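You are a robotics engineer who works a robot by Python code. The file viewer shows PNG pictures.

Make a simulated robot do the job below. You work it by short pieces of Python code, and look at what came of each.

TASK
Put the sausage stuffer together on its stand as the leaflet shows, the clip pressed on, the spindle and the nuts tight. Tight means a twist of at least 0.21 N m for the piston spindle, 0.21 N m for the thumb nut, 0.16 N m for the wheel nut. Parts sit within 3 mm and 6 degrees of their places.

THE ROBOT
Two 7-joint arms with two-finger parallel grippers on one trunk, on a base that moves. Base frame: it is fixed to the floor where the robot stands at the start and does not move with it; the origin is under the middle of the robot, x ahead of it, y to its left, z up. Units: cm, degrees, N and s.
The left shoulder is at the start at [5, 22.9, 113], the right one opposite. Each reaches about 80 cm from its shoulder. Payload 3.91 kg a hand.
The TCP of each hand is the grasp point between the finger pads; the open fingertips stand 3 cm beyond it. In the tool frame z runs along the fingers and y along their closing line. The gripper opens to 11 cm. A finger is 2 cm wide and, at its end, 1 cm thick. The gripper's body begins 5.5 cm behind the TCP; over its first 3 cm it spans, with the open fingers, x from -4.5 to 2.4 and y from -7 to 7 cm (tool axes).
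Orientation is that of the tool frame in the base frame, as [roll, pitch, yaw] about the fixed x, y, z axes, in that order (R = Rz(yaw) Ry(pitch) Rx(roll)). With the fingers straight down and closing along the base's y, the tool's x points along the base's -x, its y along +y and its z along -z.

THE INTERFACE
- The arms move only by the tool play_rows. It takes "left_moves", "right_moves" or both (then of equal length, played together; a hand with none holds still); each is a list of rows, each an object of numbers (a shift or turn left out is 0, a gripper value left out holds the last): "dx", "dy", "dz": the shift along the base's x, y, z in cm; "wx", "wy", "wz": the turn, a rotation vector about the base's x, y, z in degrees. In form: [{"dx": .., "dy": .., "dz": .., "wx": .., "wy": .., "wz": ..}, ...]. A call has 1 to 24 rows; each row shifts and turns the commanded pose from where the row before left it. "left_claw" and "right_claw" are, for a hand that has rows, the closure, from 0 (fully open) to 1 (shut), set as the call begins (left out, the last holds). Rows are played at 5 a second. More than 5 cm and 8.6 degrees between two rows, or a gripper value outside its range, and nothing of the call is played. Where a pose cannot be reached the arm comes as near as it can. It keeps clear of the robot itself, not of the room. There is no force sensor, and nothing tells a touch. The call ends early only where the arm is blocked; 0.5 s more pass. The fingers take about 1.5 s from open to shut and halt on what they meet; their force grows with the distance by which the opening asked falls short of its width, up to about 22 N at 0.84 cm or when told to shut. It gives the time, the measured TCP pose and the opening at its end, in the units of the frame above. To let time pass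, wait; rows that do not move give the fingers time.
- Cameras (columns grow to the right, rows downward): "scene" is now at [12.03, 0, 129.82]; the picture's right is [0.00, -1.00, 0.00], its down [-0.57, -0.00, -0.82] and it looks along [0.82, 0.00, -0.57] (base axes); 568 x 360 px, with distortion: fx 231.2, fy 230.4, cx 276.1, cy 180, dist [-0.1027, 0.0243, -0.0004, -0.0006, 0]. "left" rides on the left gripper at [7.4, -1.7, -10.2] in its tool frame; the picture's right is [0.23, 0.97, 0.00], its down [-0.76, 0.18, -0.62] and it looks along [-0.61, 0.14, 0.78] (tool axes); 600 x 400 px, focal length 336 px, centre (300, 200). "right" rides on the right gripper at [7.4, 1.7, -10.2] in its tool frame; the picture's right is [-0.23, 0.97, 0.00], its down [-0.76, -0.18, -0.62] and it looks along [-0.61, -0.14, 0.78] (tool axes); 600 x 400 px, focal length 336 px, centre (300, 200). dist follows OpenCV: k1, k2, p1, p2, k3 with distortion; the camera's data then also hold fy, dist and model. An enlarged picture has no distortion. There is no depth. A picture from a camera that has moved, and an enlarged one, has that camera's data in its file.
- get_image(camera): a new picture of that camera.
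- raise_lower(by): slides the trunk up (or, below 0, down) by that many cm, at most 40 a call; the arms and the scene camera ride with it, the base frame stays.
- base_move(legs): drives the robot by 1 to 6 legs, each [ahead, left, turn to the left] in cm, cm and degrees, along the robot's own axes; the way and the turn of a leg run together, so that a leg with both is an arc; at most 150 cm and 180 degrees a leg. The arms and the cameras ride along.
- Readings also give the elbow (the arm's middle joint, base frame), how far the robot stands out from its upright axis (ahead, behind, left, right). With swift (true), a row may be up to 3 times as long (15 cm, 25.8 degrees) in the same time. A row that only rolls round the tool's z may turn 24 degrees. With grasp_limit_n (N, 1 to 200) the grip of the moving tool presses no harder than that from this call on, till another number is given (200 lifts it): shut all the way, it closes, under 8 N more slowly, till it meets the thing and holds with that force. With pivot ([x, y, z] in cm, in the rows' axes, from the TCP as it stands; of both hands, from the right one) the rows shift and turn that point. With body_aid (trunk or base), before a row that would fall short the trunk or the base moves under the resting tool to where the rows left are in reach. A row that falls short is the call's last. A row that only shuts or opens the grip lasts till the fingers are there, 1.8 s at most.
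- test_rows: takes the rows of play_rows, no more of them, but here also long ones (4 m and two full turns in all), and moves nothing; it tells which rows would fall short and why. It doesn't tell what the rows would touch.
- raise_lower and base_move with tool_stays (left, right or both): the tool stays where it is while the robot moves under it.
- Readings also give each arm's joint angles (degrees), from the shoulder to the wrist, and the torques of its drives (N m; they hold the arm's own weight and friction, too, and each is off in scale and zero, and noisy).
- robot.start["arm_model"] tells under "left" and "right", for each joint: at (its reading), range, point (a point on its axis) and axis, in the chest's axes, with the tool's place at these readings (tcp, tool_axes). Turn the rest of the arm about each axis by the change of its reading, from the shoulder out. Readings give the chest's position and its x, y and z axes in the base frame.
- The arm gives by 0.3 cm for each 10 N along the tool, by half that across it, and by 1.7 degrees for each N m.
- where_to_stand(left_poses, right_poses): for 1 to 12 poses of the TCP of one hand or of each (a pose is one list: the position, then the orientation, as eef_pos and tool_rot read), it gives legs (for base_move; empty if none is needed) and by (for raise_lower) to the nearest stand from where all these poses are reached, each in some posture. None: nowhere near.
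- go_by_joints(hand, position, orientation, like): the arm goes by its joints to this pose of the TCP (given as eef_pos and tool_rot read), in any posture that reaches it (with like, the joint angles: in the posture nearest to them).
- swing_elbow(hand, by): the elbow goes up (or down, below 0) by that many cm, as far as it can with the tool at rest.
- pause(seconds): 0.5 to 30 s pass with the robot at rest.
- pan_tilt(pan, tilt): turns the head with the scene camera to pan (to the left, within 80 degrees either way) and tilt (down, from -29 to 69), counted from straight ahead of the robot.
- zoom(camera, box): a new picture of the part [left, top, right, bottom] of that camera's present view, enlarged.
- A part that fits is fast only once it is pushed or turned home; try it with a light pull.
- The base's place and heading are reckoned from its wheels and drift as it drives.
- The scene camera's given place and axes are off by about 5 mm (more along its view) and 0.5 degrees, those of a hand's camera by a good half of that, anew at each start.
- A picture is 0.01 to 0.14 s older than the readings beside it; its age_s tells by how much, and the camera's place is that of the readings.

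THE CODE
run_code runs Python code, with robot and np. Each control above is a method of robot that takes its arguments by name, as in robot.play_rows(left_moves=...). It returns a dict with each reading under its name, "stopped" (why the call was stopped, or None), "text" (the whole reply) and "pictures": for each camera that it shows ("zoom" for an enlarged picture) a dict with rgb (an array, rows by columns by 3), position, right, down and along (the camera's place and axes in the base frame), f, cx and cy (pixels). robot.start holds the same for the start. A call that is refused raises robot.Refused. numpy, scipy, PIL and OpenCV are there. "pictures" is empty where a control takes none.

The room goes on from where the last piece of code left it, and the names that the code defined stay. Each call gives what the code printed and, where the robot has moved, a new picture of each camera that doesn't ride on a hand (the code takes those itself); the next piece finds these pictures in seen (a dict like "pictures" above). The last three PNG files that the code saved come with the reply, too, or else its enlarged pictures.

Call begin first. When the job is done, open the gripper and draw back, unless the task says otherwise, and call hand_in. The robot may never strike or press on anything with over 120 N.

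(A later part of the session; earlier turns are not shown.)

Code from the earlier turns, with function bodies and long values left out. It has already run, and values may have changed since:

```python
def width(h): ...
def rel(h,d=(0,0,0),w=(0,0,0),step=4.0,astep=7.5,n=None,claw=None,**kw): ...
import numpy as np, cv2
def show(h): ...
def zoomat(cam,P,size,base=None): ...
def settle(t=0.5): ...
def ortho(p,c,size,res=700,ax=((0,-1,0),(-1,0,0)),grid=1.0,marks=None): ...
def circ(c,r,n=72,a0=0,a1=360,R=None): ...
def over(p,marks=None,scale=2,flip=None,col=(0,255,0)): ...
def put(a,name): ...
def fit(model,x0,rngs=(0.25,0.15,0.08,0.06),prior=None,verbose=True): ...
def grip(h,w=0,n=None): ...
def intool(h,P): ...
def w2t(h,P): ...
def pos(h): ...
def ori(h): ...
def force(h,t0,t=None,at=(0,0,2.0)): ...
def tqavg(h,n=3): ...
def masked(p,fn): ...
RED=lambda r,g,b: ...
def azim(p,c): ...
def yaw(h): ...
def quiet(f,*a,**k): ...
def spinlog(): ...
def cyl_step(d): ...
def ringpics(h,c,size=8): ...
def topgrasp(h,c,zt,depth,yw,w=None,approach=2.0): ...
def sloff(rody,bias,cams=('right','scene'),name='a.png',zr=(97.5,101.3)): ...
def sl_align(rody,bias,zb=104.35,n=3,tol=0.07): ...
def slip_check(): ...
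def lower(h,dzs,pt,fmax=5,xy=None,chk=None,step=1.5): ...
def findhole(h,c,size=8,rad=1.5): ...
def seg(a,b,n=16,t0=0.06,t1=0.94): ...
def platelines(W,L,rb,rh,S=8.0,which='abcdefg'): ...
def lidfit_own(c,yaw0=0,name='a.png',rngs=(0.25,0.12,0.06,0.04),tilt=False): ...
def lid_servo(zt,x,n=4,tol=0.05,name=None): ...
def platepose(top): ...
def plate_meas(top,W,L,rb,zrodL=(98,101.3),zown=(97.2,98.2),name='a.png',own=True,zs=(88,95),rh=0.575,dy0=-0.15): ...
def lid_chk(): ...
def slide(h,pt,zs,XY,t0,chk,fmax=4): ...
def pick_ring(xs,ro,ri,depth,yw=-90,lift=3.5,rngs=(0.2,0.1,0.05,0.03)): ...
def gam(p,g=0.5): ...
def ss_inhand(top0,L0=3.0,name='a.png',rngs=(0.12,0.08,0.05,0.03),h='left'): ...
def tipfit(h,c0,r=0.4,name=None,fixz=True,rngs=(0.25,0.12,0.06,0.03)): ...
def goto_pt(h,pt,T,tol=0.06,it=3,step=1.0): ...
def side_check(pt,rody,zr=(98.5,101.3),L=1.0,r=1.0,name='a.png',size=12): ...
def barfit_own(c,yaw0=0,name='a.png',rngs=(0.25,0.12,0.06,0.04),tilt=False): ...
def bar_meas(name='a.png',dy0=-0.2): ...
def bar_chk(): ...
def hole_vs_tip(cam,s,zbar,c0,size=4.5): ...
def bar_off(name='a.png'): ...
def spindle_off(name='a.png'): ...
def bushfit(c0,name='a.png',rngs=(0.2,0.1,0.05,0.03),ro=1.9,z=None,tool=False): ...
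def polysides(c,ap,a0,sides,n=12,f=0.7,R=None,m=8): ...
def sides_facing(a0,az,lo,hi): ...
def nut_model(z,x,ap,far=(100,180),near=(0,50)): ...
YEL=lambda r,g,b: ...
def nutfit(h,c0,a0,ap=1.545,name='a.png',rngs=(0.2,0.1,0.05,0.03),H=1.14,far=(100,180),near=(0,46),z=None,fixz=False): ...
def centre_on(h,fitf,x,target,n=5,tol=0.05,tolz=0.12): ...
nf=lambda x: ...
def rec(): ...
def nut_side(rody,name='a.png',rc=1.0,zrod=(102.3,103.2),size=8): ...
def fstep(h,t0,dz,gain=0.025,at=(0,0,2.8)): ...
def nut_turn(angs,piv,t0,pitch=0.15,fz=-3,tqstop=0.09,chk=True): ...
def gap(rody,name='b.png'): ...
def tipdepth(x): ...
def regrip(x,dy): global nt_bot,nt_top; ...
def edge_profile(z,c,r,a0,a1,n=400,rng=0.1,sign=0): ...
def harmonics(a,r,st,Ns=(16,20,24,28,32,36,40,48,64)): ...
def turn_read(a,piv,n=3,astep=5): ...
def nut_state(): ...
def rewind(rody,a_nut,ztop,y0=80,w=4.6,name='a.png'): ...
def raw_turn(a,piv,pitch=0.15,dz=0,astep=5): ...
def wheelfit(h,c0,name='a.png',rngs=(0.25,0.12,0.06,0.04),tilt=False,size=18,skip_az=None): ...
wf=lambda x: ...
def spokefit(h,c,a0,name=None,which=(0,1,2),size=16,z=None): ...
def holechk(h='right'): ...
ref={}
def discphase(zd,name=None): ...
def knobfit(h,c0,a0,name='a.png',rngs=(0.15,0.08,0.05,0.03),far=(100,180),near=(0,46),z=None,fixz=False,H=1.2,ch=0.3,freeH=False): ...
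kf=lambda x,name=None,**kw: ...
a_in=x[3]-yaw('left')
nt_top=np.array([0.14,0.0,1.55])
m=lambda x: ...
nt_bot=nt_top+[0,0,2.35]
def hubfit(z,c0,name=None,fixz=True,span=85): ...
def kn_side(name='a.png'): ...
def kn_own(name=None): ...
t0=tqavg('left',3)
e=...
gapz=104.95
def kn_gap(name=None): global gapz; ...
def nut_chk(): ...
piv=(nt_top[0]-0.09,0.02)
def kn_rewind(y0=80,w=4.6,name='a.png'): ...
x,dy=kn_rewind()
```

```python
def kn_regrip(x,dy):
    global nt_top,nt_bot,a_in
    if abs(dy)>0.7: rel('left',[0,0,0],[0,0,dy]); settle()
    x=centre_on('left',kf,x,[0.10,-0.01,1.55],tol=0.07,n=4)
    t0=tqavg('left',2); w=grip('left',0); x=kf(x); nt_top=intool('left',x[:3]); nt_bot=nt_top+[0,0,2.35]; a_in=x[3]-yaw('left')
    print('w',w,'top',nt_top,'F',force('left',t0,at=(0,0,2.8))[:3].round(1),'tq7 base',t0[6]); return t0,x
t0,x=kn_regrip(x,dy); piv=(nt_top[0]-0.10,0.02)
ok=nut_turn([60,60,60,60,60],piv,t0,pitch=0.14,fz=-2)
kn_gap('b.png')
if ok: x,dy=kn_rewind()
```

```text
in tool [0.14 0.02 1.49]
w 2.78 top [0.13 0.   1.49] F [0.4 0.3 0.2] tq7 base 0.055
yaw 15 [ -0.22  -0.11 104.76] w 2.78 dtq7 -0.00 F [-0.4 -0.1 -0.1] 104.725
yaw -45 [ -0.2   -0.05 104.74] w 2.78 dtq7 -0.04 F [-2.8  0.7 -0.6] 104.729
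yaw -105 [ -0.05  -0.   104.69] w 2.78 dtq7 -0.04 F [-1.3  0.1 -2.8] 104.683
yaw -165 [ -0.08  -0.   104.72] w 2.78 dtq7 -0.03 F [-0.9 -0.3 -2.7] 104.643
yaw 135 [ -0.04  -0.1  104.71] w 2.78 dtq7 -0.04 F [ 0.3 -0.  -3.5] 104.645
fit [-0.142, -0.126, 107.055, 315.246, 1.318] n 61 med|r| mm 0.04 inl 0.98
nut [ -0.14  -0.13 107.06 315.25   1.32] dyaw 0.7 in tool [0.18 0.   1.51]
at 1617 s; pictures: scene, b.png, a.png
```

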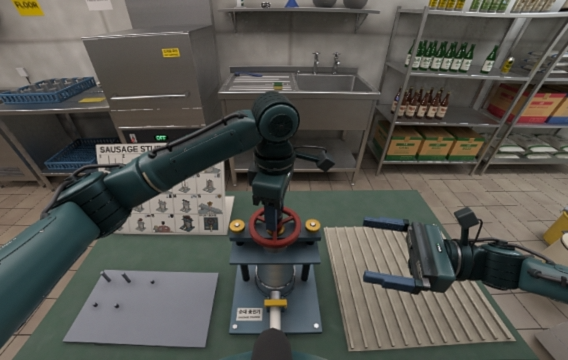

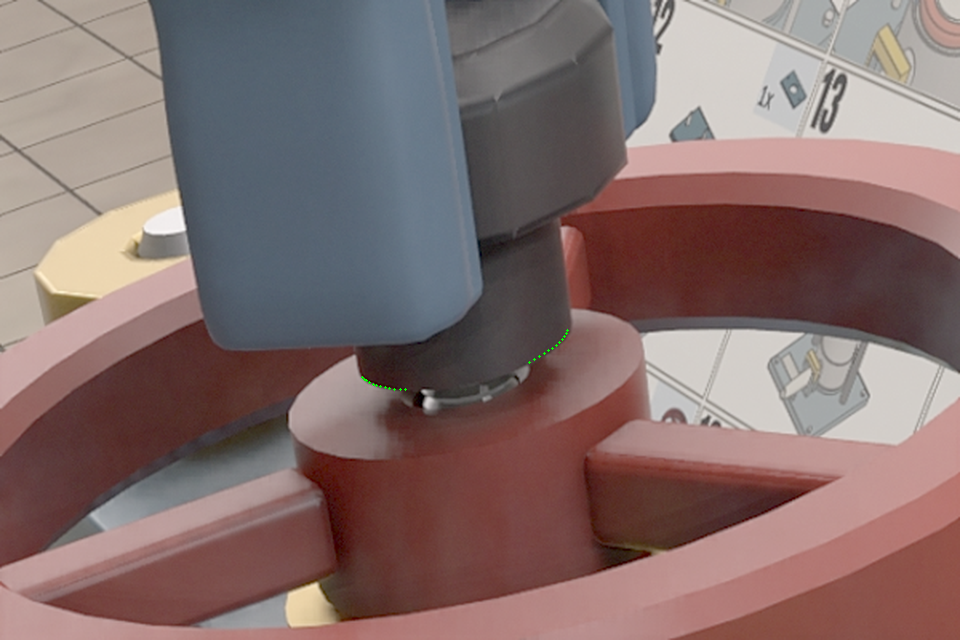

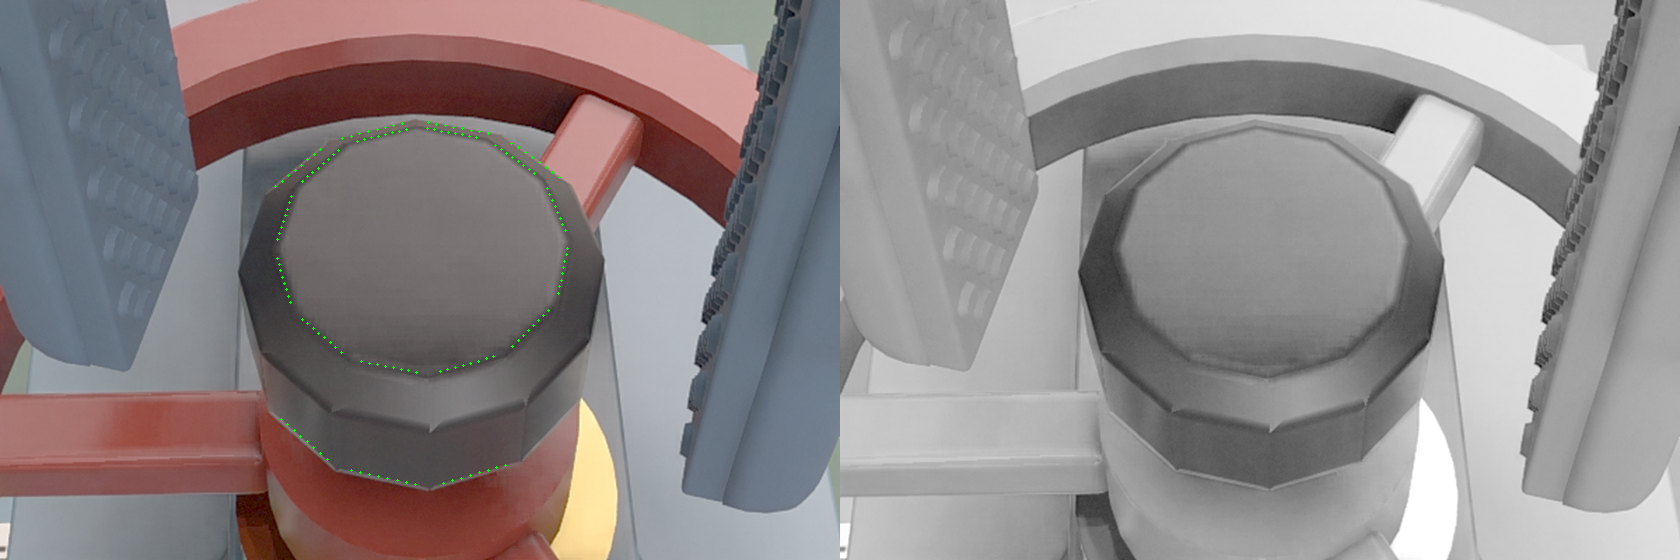

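```python
show('left'); show('right')
cw=np.array([-0.17,-0.08,104.3])
s=spokefit('left',cw,180,name='c.png',which=(0,1),size=12)
t0,x=kn_regrip(x,dy); piv=(nt_top[0]-0.10,0.02)
ok=nut_turn([60,60,60,60,60],piv,t0,pitch=0.125,fz=-2)
kn_gap('b.png')
if ok: x,dy=kn_rewind()
```

```text
left P [ -0.09   0.04 108.57] rot(vs down) [ 0.1  -0.13 74.55] w 4.61 j [  75.7   11.   -67.4   91.8   75.6 -109.7  150.3] tq [14.66 -1.57  5.19  1.41  0.04  0.12  0.  ] elbow [ -9.33  27.09 118.32] chest [-44.22   0.13 124.8 ]
right P [ -8.97 -18.71 107.01] rot(vs down) [ 77.48  58.47 -83.02] w 11.0 j [  41.2   84.2  -73.6  121.6    5.5   37.5 -126.1] tq [ 6.48  7.04  5.94  0.61  0.27  0.55 -0.1 ] elbow [-35.66 -53.64 121.26] chest [-44.22   0.13 124.8 ]
fit [179.696, 0.276, 0.16, 1.164] n 44 med|r| mm 0.04 inl 0.98
in tool [ 0.07 -0.04  1.49]
w 2.82 top [ 0.11 -0.02  1.49] F [-1.   0.2 -0. ] tq7 base 0.07
yaw 15 [ -0.13  -0.07 104.64] w 2.82 dtq7 0.07 F [3.3 0.  1.4] 104.641
yaw -46 [ -0.28   0.05 104.69] w 2.82 dtq7 0.01 F [ 3.3 -0.   0.9] 104.614
yaw -106 [ -0.17   0.05 104.7 ] w 2.82 dtq7 -0.05 F [-0.1 -1.2 -1.7] 104.575
yaw -166 [ -0.     0.06 104.61] w 2.82 dtq7 -0.05 F [-0.1  0.3 -1.4] 104.553
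yaw 134 [  0.02  -0.1  104.69] w 2.82 dtq7 -0.03 F [0.2 0.6 0.7] 104.572
fit [-0.104, -0.266, 107.035, 374.872, 1.203] n 61 med|r| mm 0.04 inl 0.98
nut [ -0.1   -0.27 107.04 374.87   1.2 ] dyaw -0.3 in tool [ 0.14 -0.13  1.47]
at 1636 s; pictures: scene, c.png, b.png, a.png
```

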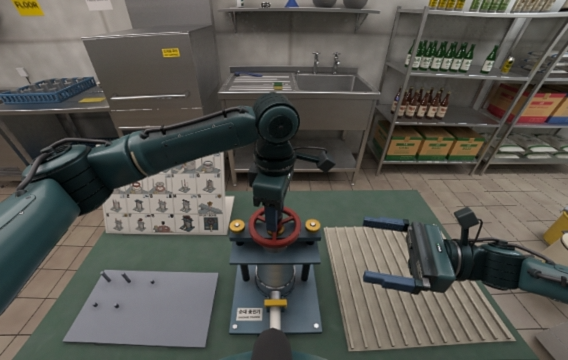

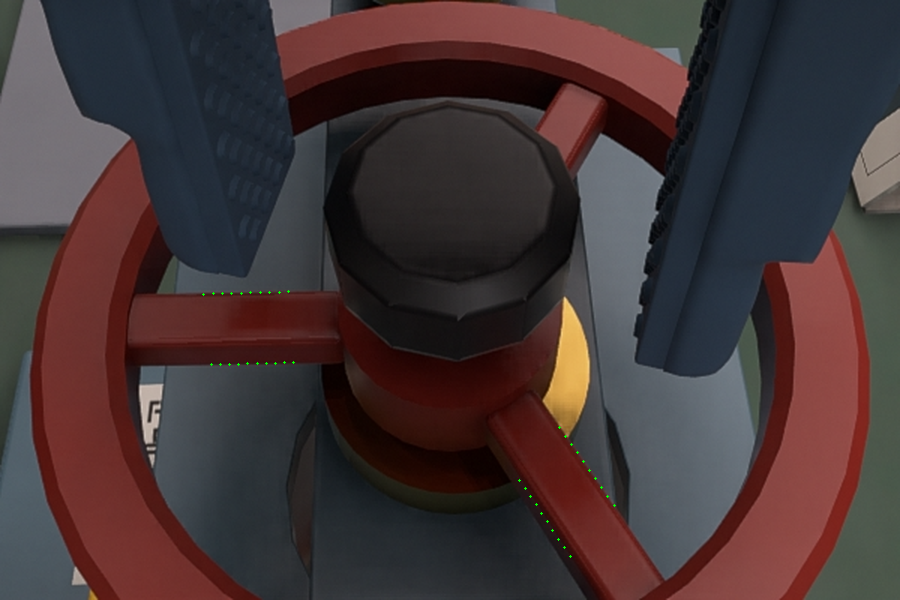

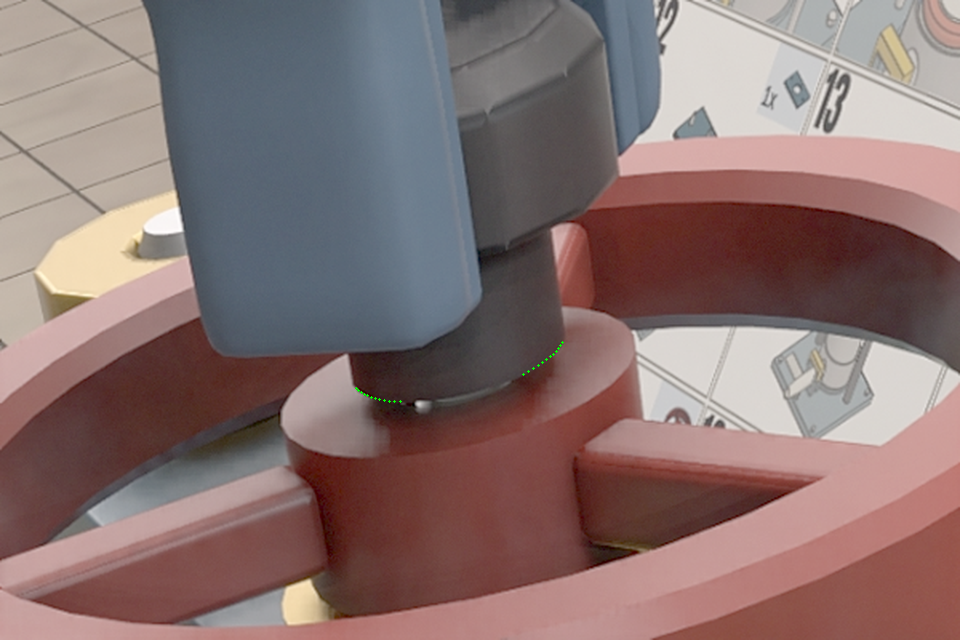

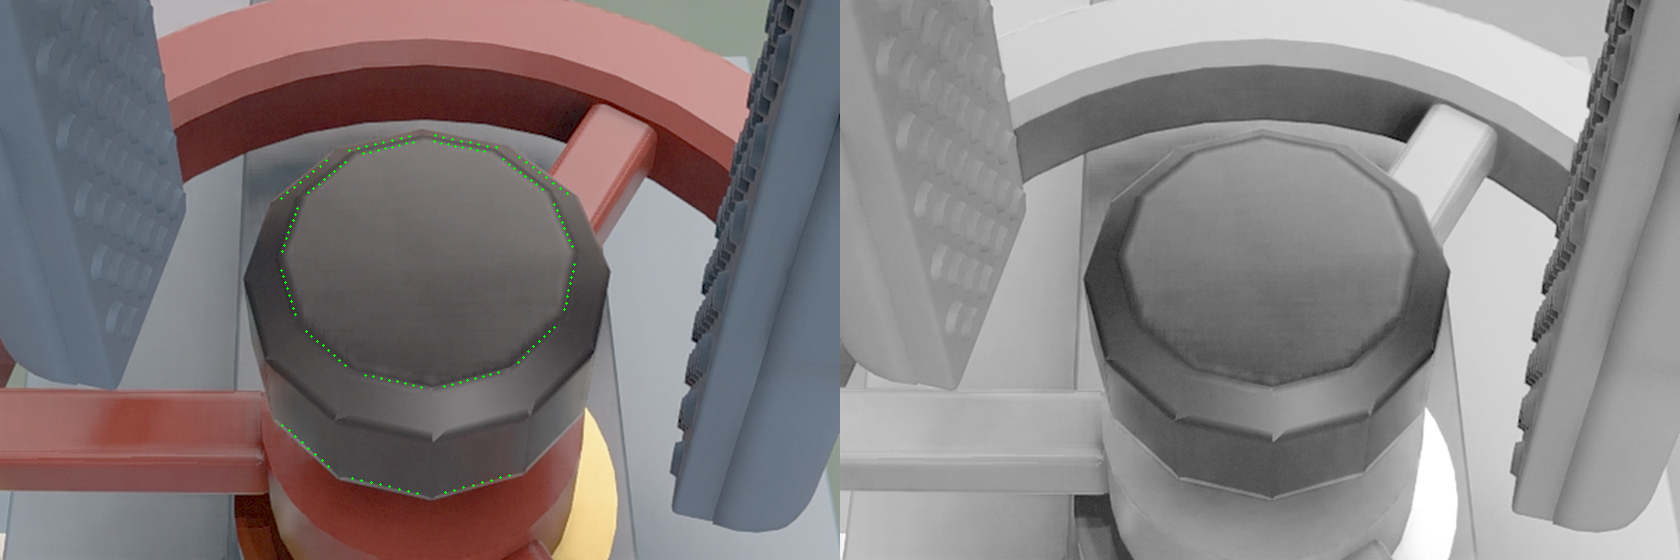

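```python
def kn_rewind(y0=80,w=4.6,name='a.png'):
    a_nut=a_in+yaw('left'); ztop=gapz+2.38
    rel('left',[0,0,0.05]); grip('left',w)
    yt=y0-((y0-(a_nut-90))%30); back=(yt-yaw('left'))%360; rel('left',[0,0,0],[0,0,back],astep=20); settle()
    x=knobfit('left',[-0.14,-0.13,ztop],a_nut,H=1.28,fixz=True,far=(115,180),rngs=(0.3,0.2,0.1,0.05,0.03),name=name)
    dy=(x[3]-90-yaw('left')+15)%30-15
    print('nut',x,'dyaw %.1f'%dy,'in tool',intool('left',x[:3])); return x,dy
x[2]=gapz+2.38; x=kf(x)
t0,x=kn_regrip(x,dy); piv=(nt_top[0]-0.10,0.02)
rel('left',[0,0,-0.08]); settle(); print(force('left',t0,at=(0,0,2.8))[:3])
ok=nut_turn([60,60,60,60,60],piv,t0,pitch=0.125,fz=-3)
kn_gap('b.png')
if ok: x,dy=kn_rewind(); s=spokefit('left',cw,180,name='c.png',which=(0,1),size=12)
```

```text
in tool [ 0.07 -0.11  1.55]
w 2.8 top [ 0.08 -0.01  1.57] F [-1.8  0.2 -0.6] tq7 base 0.04
[-2.31  0.   -2.54]
yaw 15 [ -0.19  -0.13 104.52] w 2.8 dtq7 -0.03 F [-0.9 -0.5 -5.2] 104.502
yaw -45 [ -0.16   0.03 104.47] w 2.8 dtq7 -0.03 F [-0.8 -0.3 -5. ] 104.502
yaw -105 [ -0.07   0.18 104.5 ] w 2.8 dtq7 -0.02 F [-1.5  0.1 -3. ] 104.481
yaw -165 [ -0.08   0.06 104.36] w 2.8 dtq7 0.04 F [-0.6  0.  -0.2] 104.422
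yaw 135 [  0.05  -0.04 104.38] w 2.8 dtq7 -0.03 F [-0.1  0.3 -3.1] 104.419
fit [-0.097, -0.118, 106.8, 434.772, 1.273] n 60 med|r| mm 0.04 inl 1.00
nut [ -0.1   -0.12 106.8  434.77   1.27] dyaw -0.5 in tool [0.09 0.01 1.5 ]
fit [178.849, 0.296, 0.161, 1.037] n 43 med|r| mm 0.09 inl 0.93
at 1654 s; pictures: scene, b.png, a.png, c.png
```

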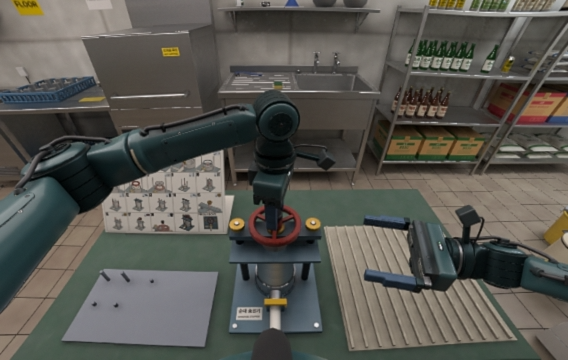

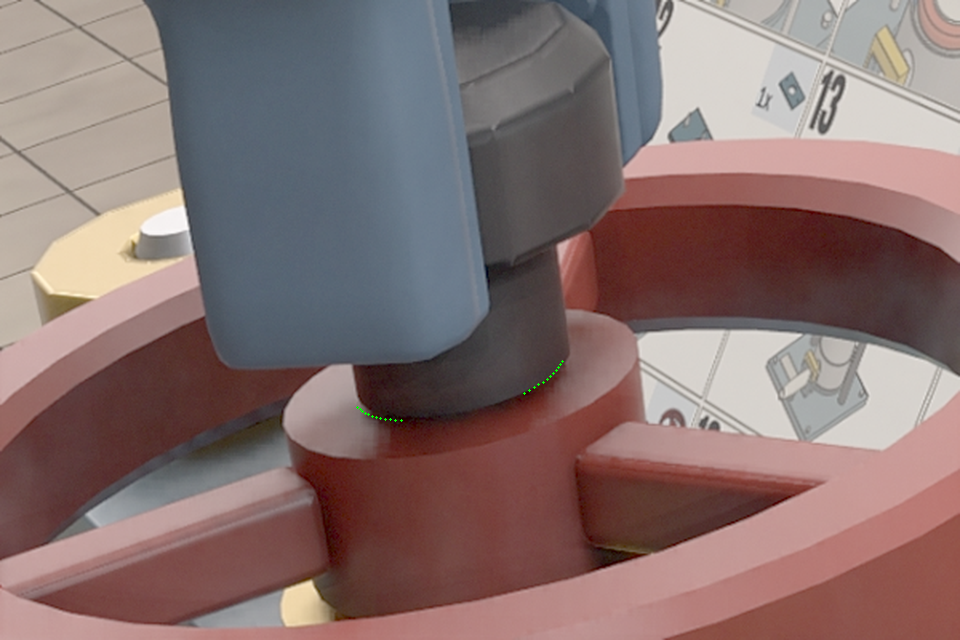

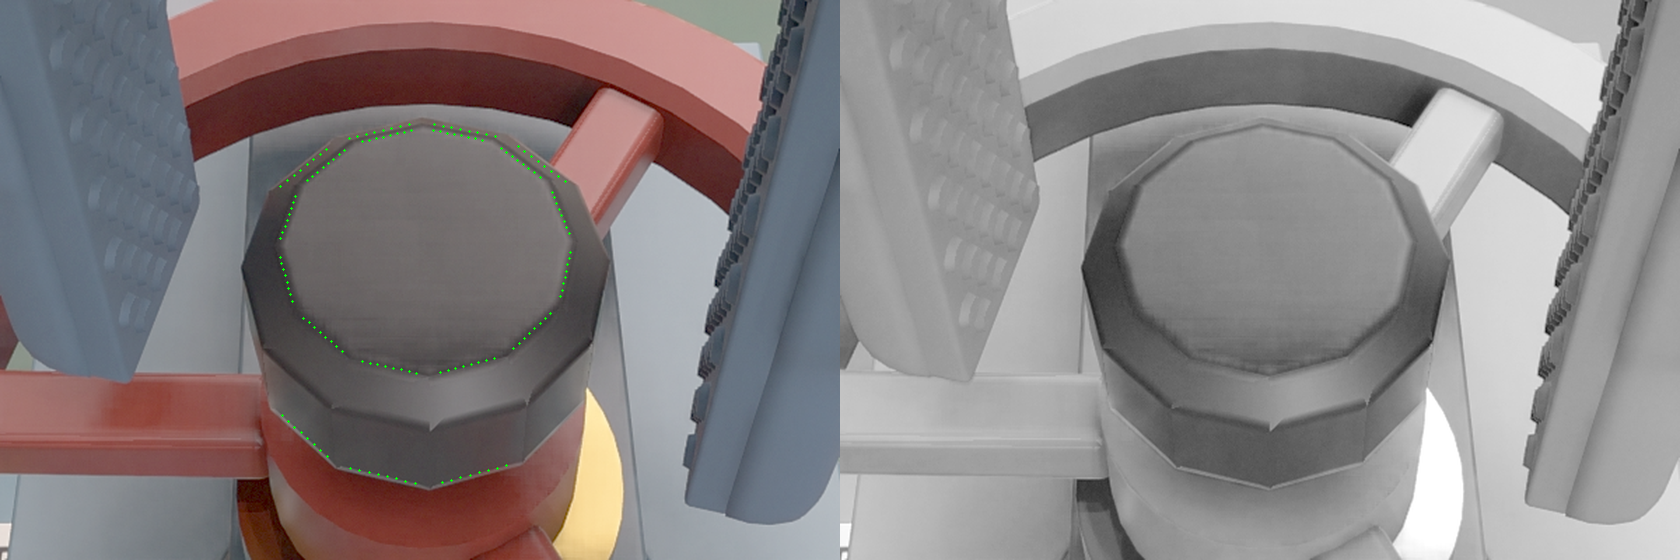

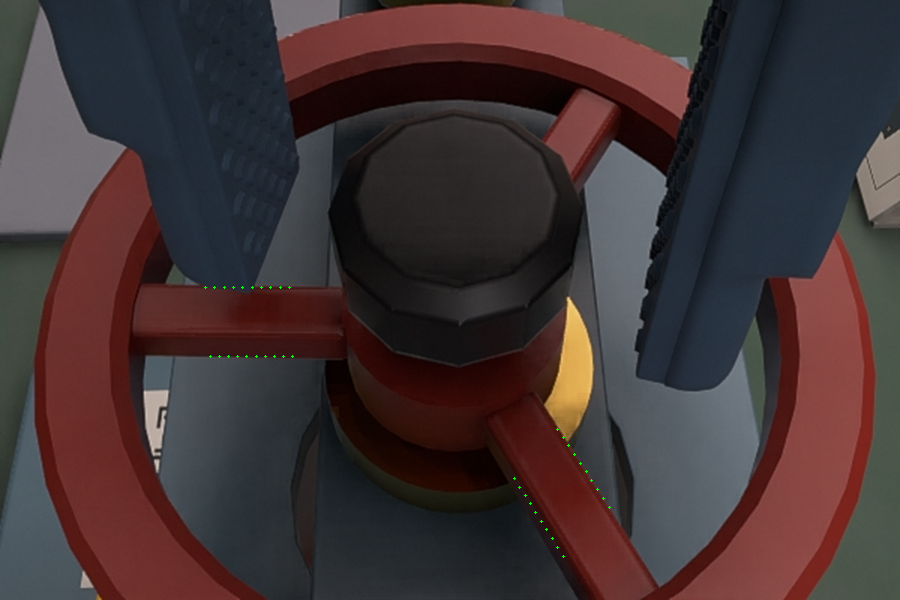

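```python
wang=178.8
def wheel_ang(name=None):
    global wang
    C=pos('left')+ori('left')@np.array([7.4,-1.7,-10.2]); az=np.degrees(np.arctan2(C[1],C[0]))
    c=np.r_[w2t('left',nt_top)[0][:2],104.3]
    wh=[k for k in range(3) if abs((wang+120*k-az+180)%360-180)<85]
    s=quiet(spokefit,'left',c,wang,name=name,which=wh,size=12); wang=s[0]; return round(wang,1)
def steps(angs,fz=-3,stop=0.08,look=True):
    for a in angs:
        F=force('left',t0,at=(0,0,2.8)); dz=-np.clip((F[2]-fz)*0.02,-0.06,0.06)*-1
        q=raw_turn(a,piv,pitch=0.125,dz=dz)
        F=force('left',t0,at=(0,0,2.8))
        print('yaw %.1f'%yaw('left'),'T %.3f later %.3f'%(0.025-q[0],0.025-q[1]),'w',width('left'),'F',F[:3].round(1),'z %.2f'%w2t('left',nt_bot)[0][2],('wheel',wheel_ang()) if look else '')
        if 0.025-q[0]>stop: return False
    return True
t0,x=kn_regrip(x,dy); piv=(nt_top[0]-0.10,0.02)
rel('left',[0,0,-0.08]); settle(); print(force('left',t0,at=(0,0,2.8))[:3], wheel_ang())
ok=steps([40,40,40,30,30,30,30,30,30],stop=0.1)
print(kn_gap('b.png')); wheel_ang('a.png')
```

```text
in tool [0.09 0.01 1.5 ]
w 2.79 top [ 0.09 -0.01  1.51] F [0.8 0.1 0. ] tq7 base 0.04
[-0.12  0.22 -2.45] 178.2
yaw 35.3 T 0.035 later -0.015 w 2.79 F [ 0.3  0.3 -0.6] z 104.39 ('wheel', np.float64(177.0))
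yaw -4.8 T 0.035 later 0.015 w 2.79 F [-0.4  0.9 -4.9] z 104.34 ('wheel', np.float64(176.2))
yaw -44.8 T 0.025 later -0.005 w 2.79 F [-1.1  1.1 -2.9] z 104.32 ('wheel', np.float64(177.4))
yaw -74.6 T 0.025 later 0.025 w 2.79 F [-0.3  0.9 -3.1] z 104.33 ('wheel', np.float64(177.2))
yaw -105.0 T 0.025 later -0.005 w 2.79 F [-0.4  0.7 -4.9] z 104.33 ('wheel', np.float64(178.3))
yaw -135.0 T 0.015 later -0.005 w 2.79 F [ 0.1  0.3 -3. ] z 104.35 ('wheel', np.float64(178.3))
yaw -164.7 T 0.175 later 0.155 w 2.79 F [-1.9  1.1 -3. ] z 104.35 ('wheel', np.float64(173.8))
104.354
at 1673 s; pictures: scene, b.png, a.png
```

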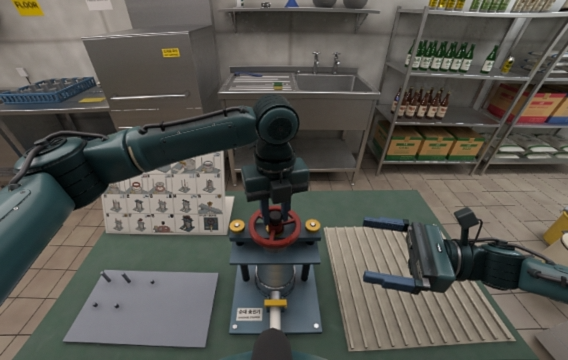

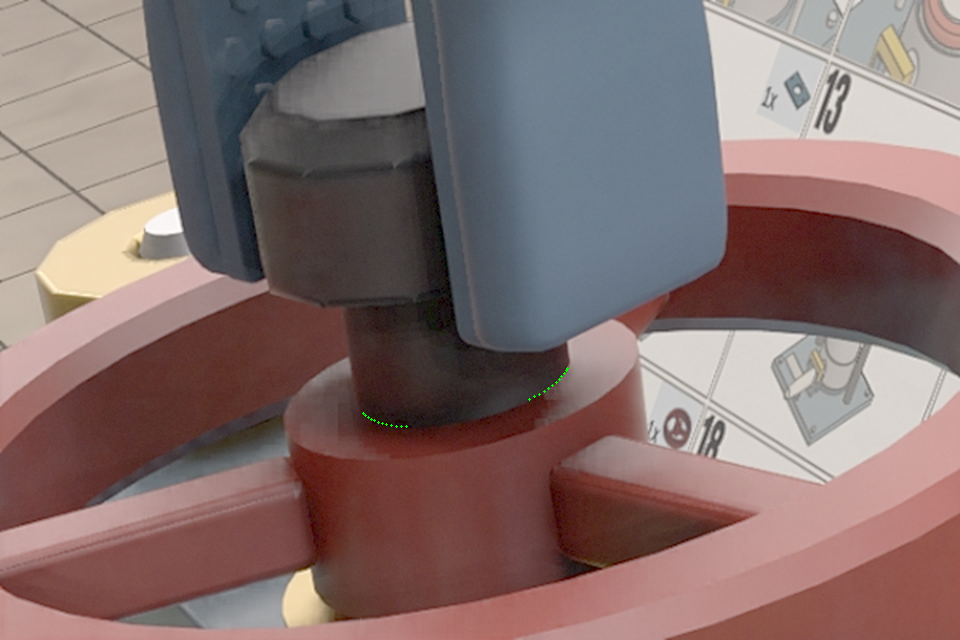

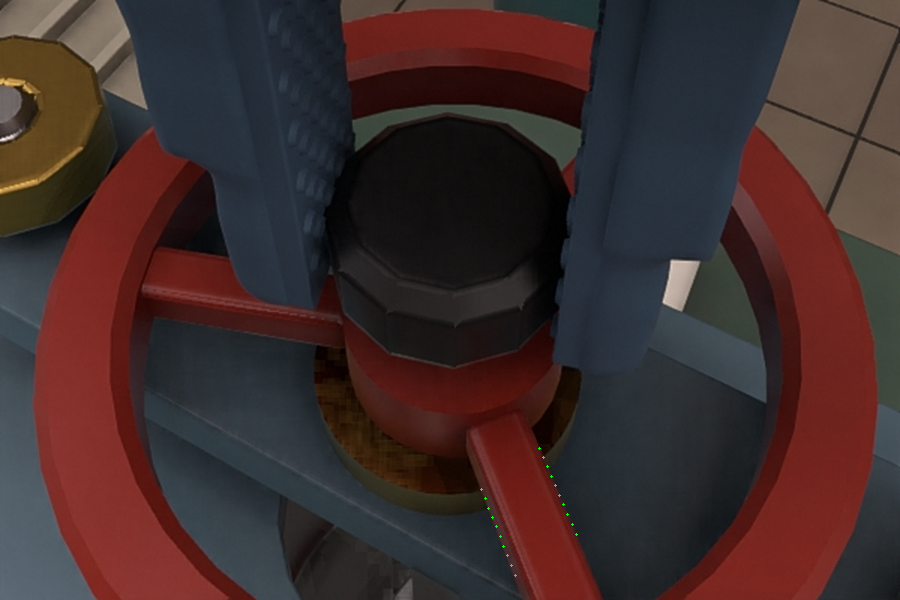

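```python
c=np.r_[w2t('left',nt_top)[0][:2],104.3]; print(c)
z1=zoomat('left',c,13); put(ortho(z1,c-[0,0,0.2],12,res=900),'a.png')
for a0 in (162,166,170,174): print(quiet(spokefit,'left',c,a0,which=(1,2),z=z1))
zf=zoomat('left',[1.3,-0.3,89],7); put(over(gam(zf),[circ([-0.1,0.05,89.05],1.44,24)],2),'b.png'); print(zf['position'])
```

```text
[ -0.1   -0.01 104.3 ]
[161.82  -0.07   0.36   1.6 ]
[169.22   0.38   0.38   1.06]
[169.22   0.38   0.38   1.06]
[169.22   0.38   0.37   1.06]
[  6.8    3.7  118.54]
at 1673 s; pictures: a.png, b.png
```

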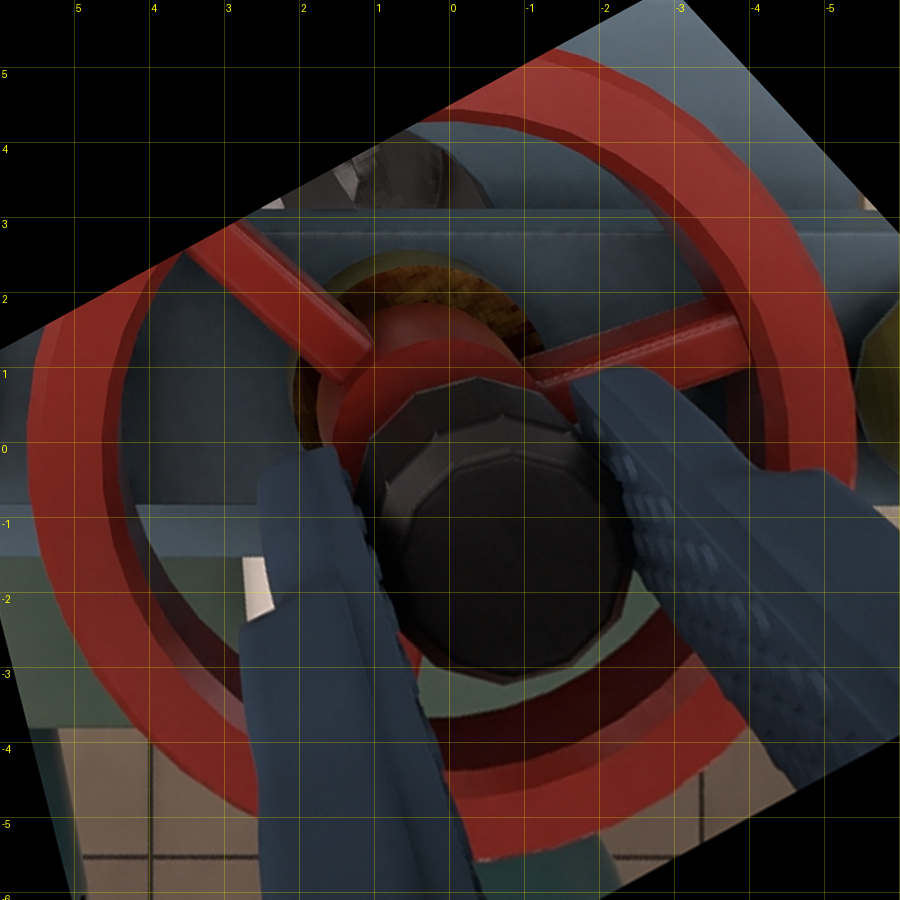

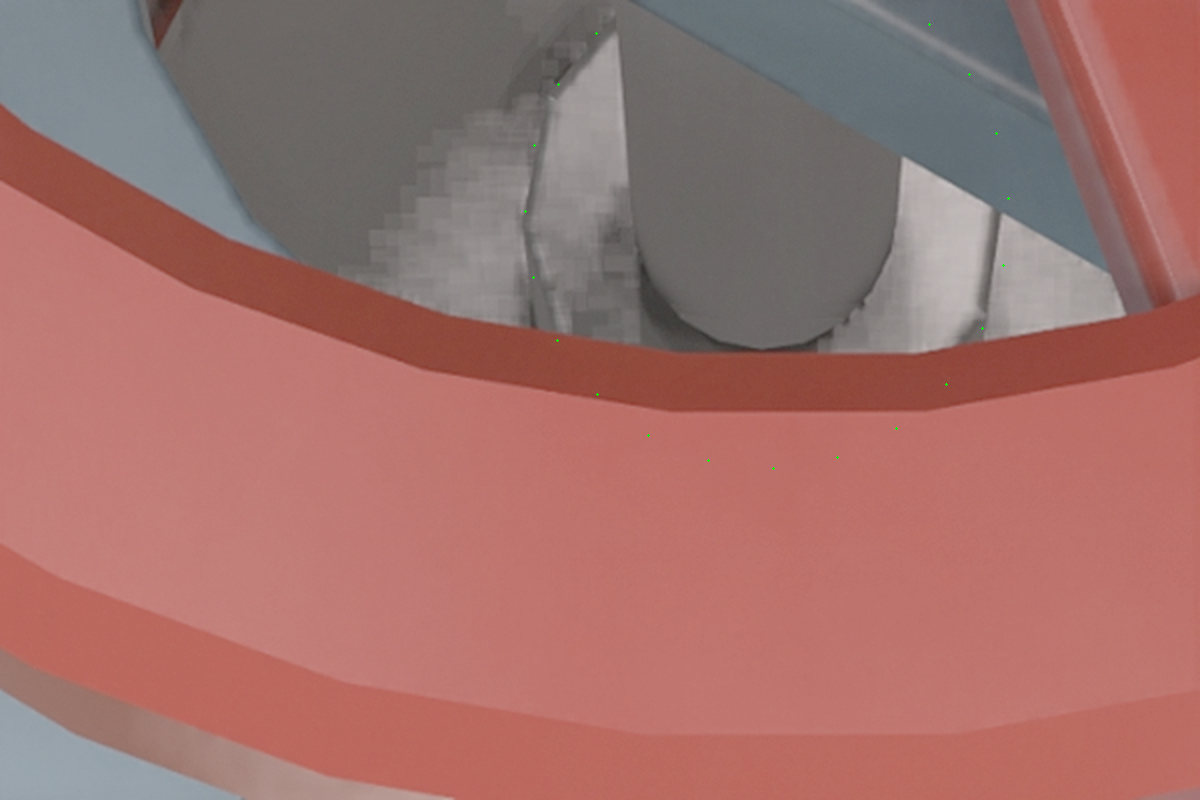

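```python
def footfit(z,a0,sides,name=None,c0=(-0.1,0.05,89.05)):
    g=gam(z); m=lambda x:[(g,s) for s in polysides(np.array([x[0],x[1],89.05]),x[3],x[2],sides)]
    x=fit(m,[c0[0],c0[1],a0,1.37],rngs=(0.15,0.08,0.05,0.03),prior=[0.2,0.2,99,0.05])
    if name: put(ortho(g,[x[0],x[1],89.05],4,res=800,marks=[k[1] for k in m(x)]),name)
    return x
put(ortho(gam(zf),[-0.1,0.05,89.05],4,res=800),'a.png')
put(ortho(gam(ref['foot']),[-0.1,0.05,89.05],4,res=800),'b.png')
```

```text
at 1673 s; pictures: a.png, b.png
```

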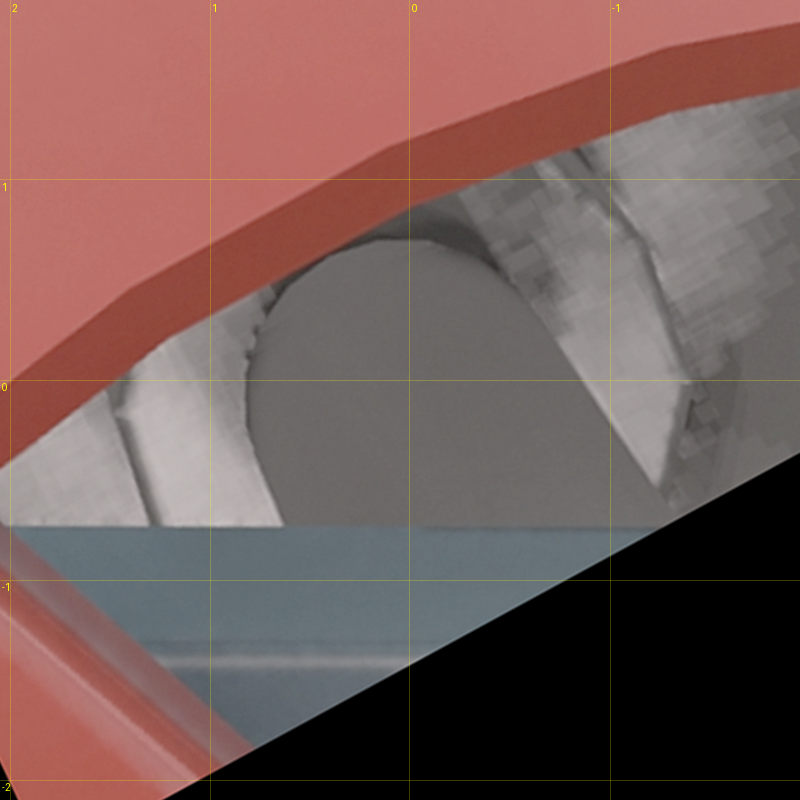

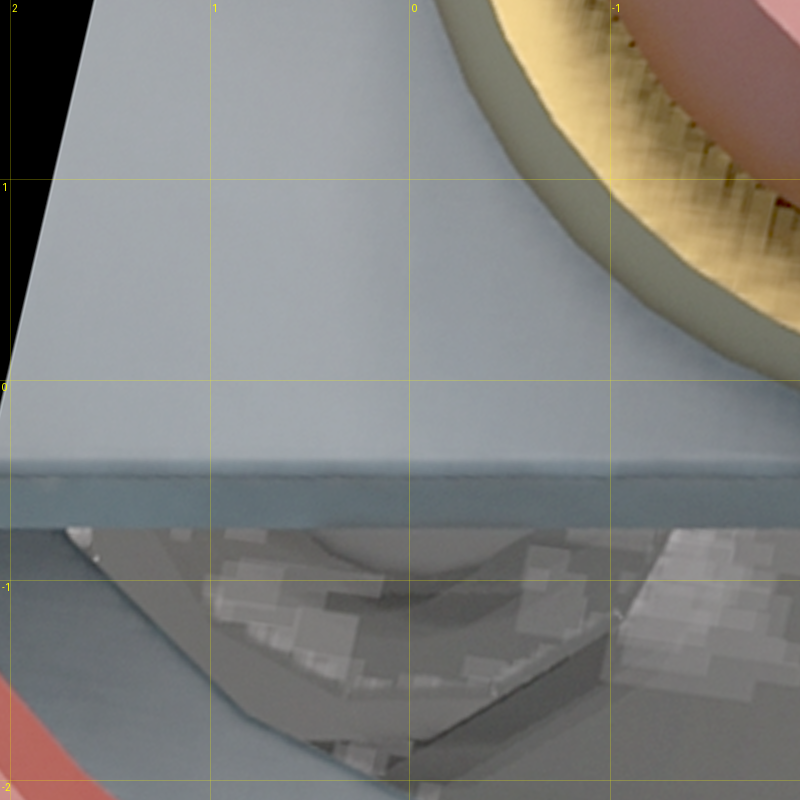

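```python
wang=169.2
def wheel_ang(name=None,guess=None):
    global wang
    C=pos('left')+ori('left')@np.array([7.4,-1.7,-10.2]); az=np.degrees(np.arctan2(C[1],C[0]))
    c=np.r_[w2t('left',nt_top)[0][:2],104.3]; z1=zoomat('left',c,13); g=masked(z1,RED); best=None
    for a0 in (wang,wang-4,wang-8,wang-12) if guess is None else guess:
        wh=[k for k in range(3) if abs((a0+120*k-az+180)%360-180)<105]
        s=quiet(spokefit,'left',c,a0,which=wh,z=z1); e=abs(s[1]-0.38)+abs(s[2]-0.37)+abs(s[3]-1.05)
        if best is None or e<best[0]: best=(e,s[0],wh)
    wang=best[1]
    if name: quiet(spokefit,'left',c,wang,which=best[2],z=z1,name=name)
    return round(float(wang),1),round(float(best[0]),2)
ref['foot1']=zf
ok=steps([8,8,8],fz=-3,stop=0.27)
zf=zoomat('left',[0.5,-0.3,89],9); put(ortho(gam(zf),[-0.1,0.05,89.05],5,res=800),'b.png'); wheel_ang('a.png')
```

```text
yaw -172.6 T 0.185 later 0.145 w 2.79 F [ 0.2  0.8 -3.3] z 104.32 ('wheel', (162.9, 0.12))
yaw 179.3 T 0.195 later 0.135 w 2.79 F [-0.   0.8 -3.4] z 104.35 ('wheel', (155.8, 0.05))
yaw 171.4 T 0.135 later 0.135 w 2.79 F [ 0.1  0.4 -3.4] z 104.28 ('wheel', (149.0, 0.19))
at 1676 s; pictures: scene, b.png, a.png
```

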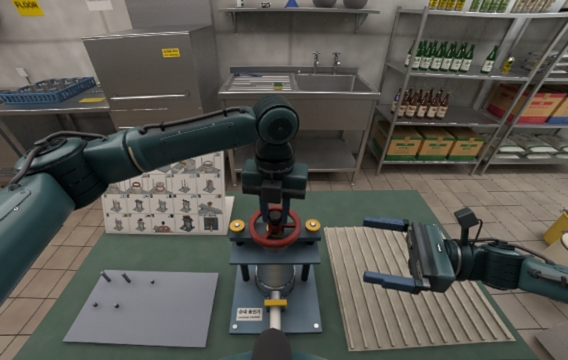

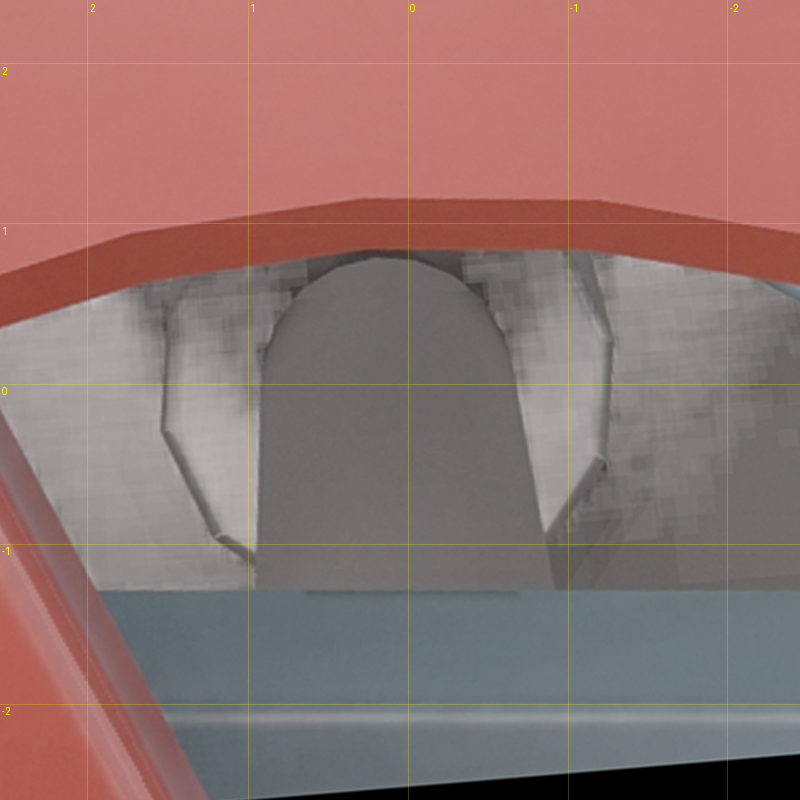

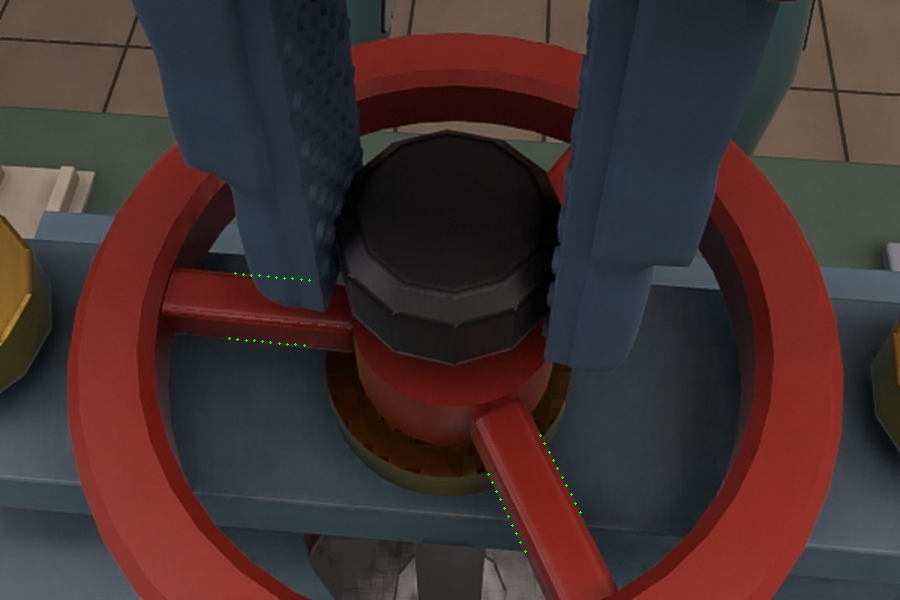

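```python
for i in range(4):
    F=force('left',t0,at=(0,0,2.8))
    if F[2]<-9: break
    rel('left',[0,0,-0.09]); settle()
print(force('left',t0,at=(0,0,2.8)).round(2),wheel_ang(guess=(wang,)),width('left'))
ok=steps([4,4,4,4],fz=-10,stop=0.29)
zf=zoomat('left',[0.5,-0.3,89],9); put(ortho(gam(zf),[-0.1,0.05,89.05],5,res=800),'b.png'); wheel_ang('a.png')
```

```text
[-1.7   0.27 -9.1  -0.06  0.05 -0.11] (148.7, 0.07) 2.79
yaw 167.4 T 0.225 later 0.205 w 2.79 F [-1.5  2.9 -8.9] z 104.26 ('wheel', (128.4, 0.24))
yaw 163.5 T 0.265 later 0.235 w 2.79 F [ 0.2  0.6 -8.8] z 104.31 ('wheel', (124.0, 0.04))
yaw 159.5 T 0.265 later 0.215 w 2.79 F [ 0.5  0.6 -9.3] z 104.37 ('wheel', (110.1, 0.05))
yaw 155.3 T 0.255 later 0.255 w 2.79 F [ 0.2 -0.1 -9.2] z 104.37 ('wheel', (102.4, 0.03))
at 1683 s; pictures: scene, b.png, a.png
```

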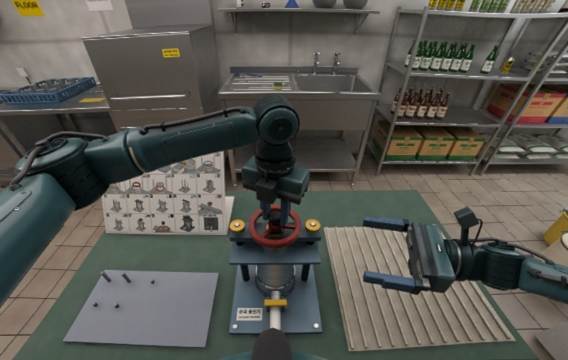

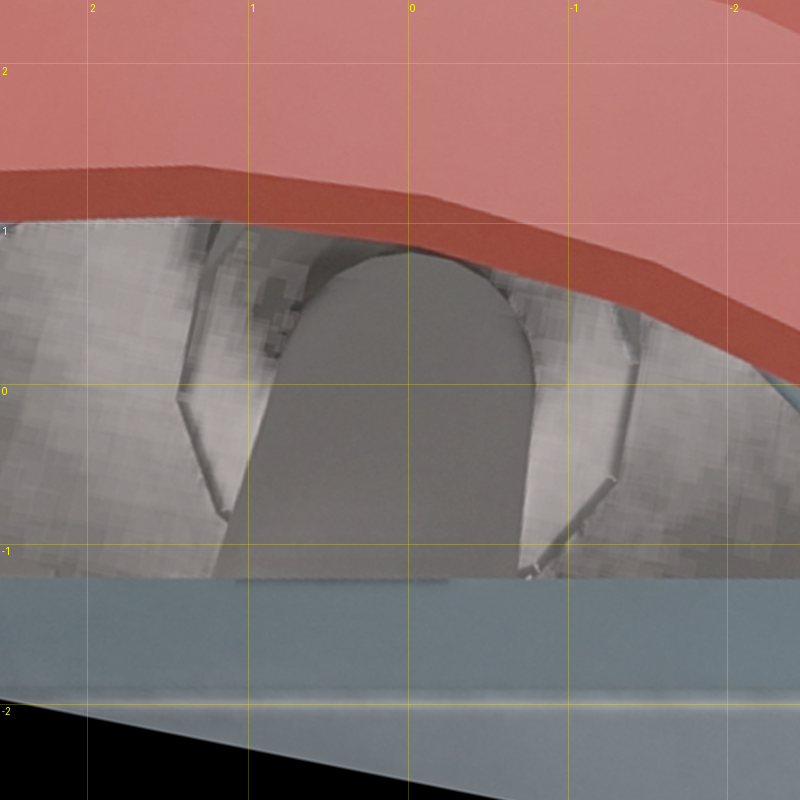

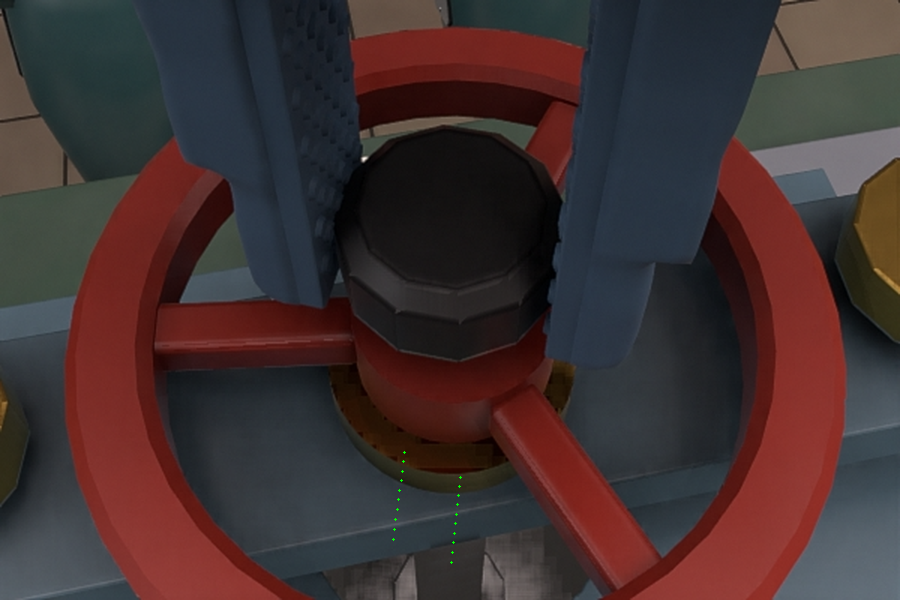

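```python
def wheel_ang(name=None,h='left',rng=25):
    global wang
    c=np.r_[w2t('left',nt_top)[0][:2],104.3] if h=='left' and width('left')<3.2 else cw
    z1=zoomat(h,c,13); rgb=z1['rgb'].astype(float); red=((rgb[...,0]-rgb[...,1])/(rgb[...,0]+rgb[...,1]+10)>0.25)
    az=azim(z1,c[:2]); sc=[]
    A=np.arange(wang-rng,wang+8,1.)
    for a0 in A:
        P=np.concatenate([np.array([c+np.array([np.cos(np.radians(a0+120*k)),np.sin(np.radians(a0+120*k)),0])*r-[0,0,dz] for r in (2.9,3.2,3.5) for dz in (0.3,0.7,1.1)]) for k in range(3)])
        d=P-z1['position']; u=z1['cx']+z1['f']*(d@z1['right'])/(d@z1['along']); v=z1['cy']+z1['f']*(d@z1['down'])/(d@z1['along'])
        ok=(u>0)&(u<red.shape[1]-1)&(v>0)&(v<red.shape[0]-1); sc.append(red[v[ok].astype(int),u[ok].astype(int)].sum())
    sc=np.array(sc); a0=A[sc>=sc.max()-1].mean()
    wh=[k for k in range(3) if abs((a0+120*k-az+180)%360-180)<110]
    s=quiet(spokefit,h,c,a0,which=wh,z=z1,name=name); wang=s[0]; return round(float(a0),1),round(float(wang),1)
wang=145; print(wheel_ang('c.png'))
rel('left',[0,0,0.2]); settle(); print(force('left',t0,at=(0,0,2.8)).round(1))
gapz=104.35
x,dy=kn_rewind(y0=66); print(wheel_ang('b.png'),yaw('left'))
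```

```text
(138.5, 142.0)
[ 0.5  0.3 -5.3 -0.1  0.2 -0.2]
fit [-0.189, -0.191, 106.73, 517.352, 1.198] n 57 med|r| mm 0.02 inl 0.98
nut [ -0.19  -0.19 106.73 517.35   1.2 ] dyaw 2.7 in tool [0.32 0.04 1.18]
(142.0, 141.4) 64.62363615075117
at 1689 s; pictures: scene, c.png, a.png, b.png
```

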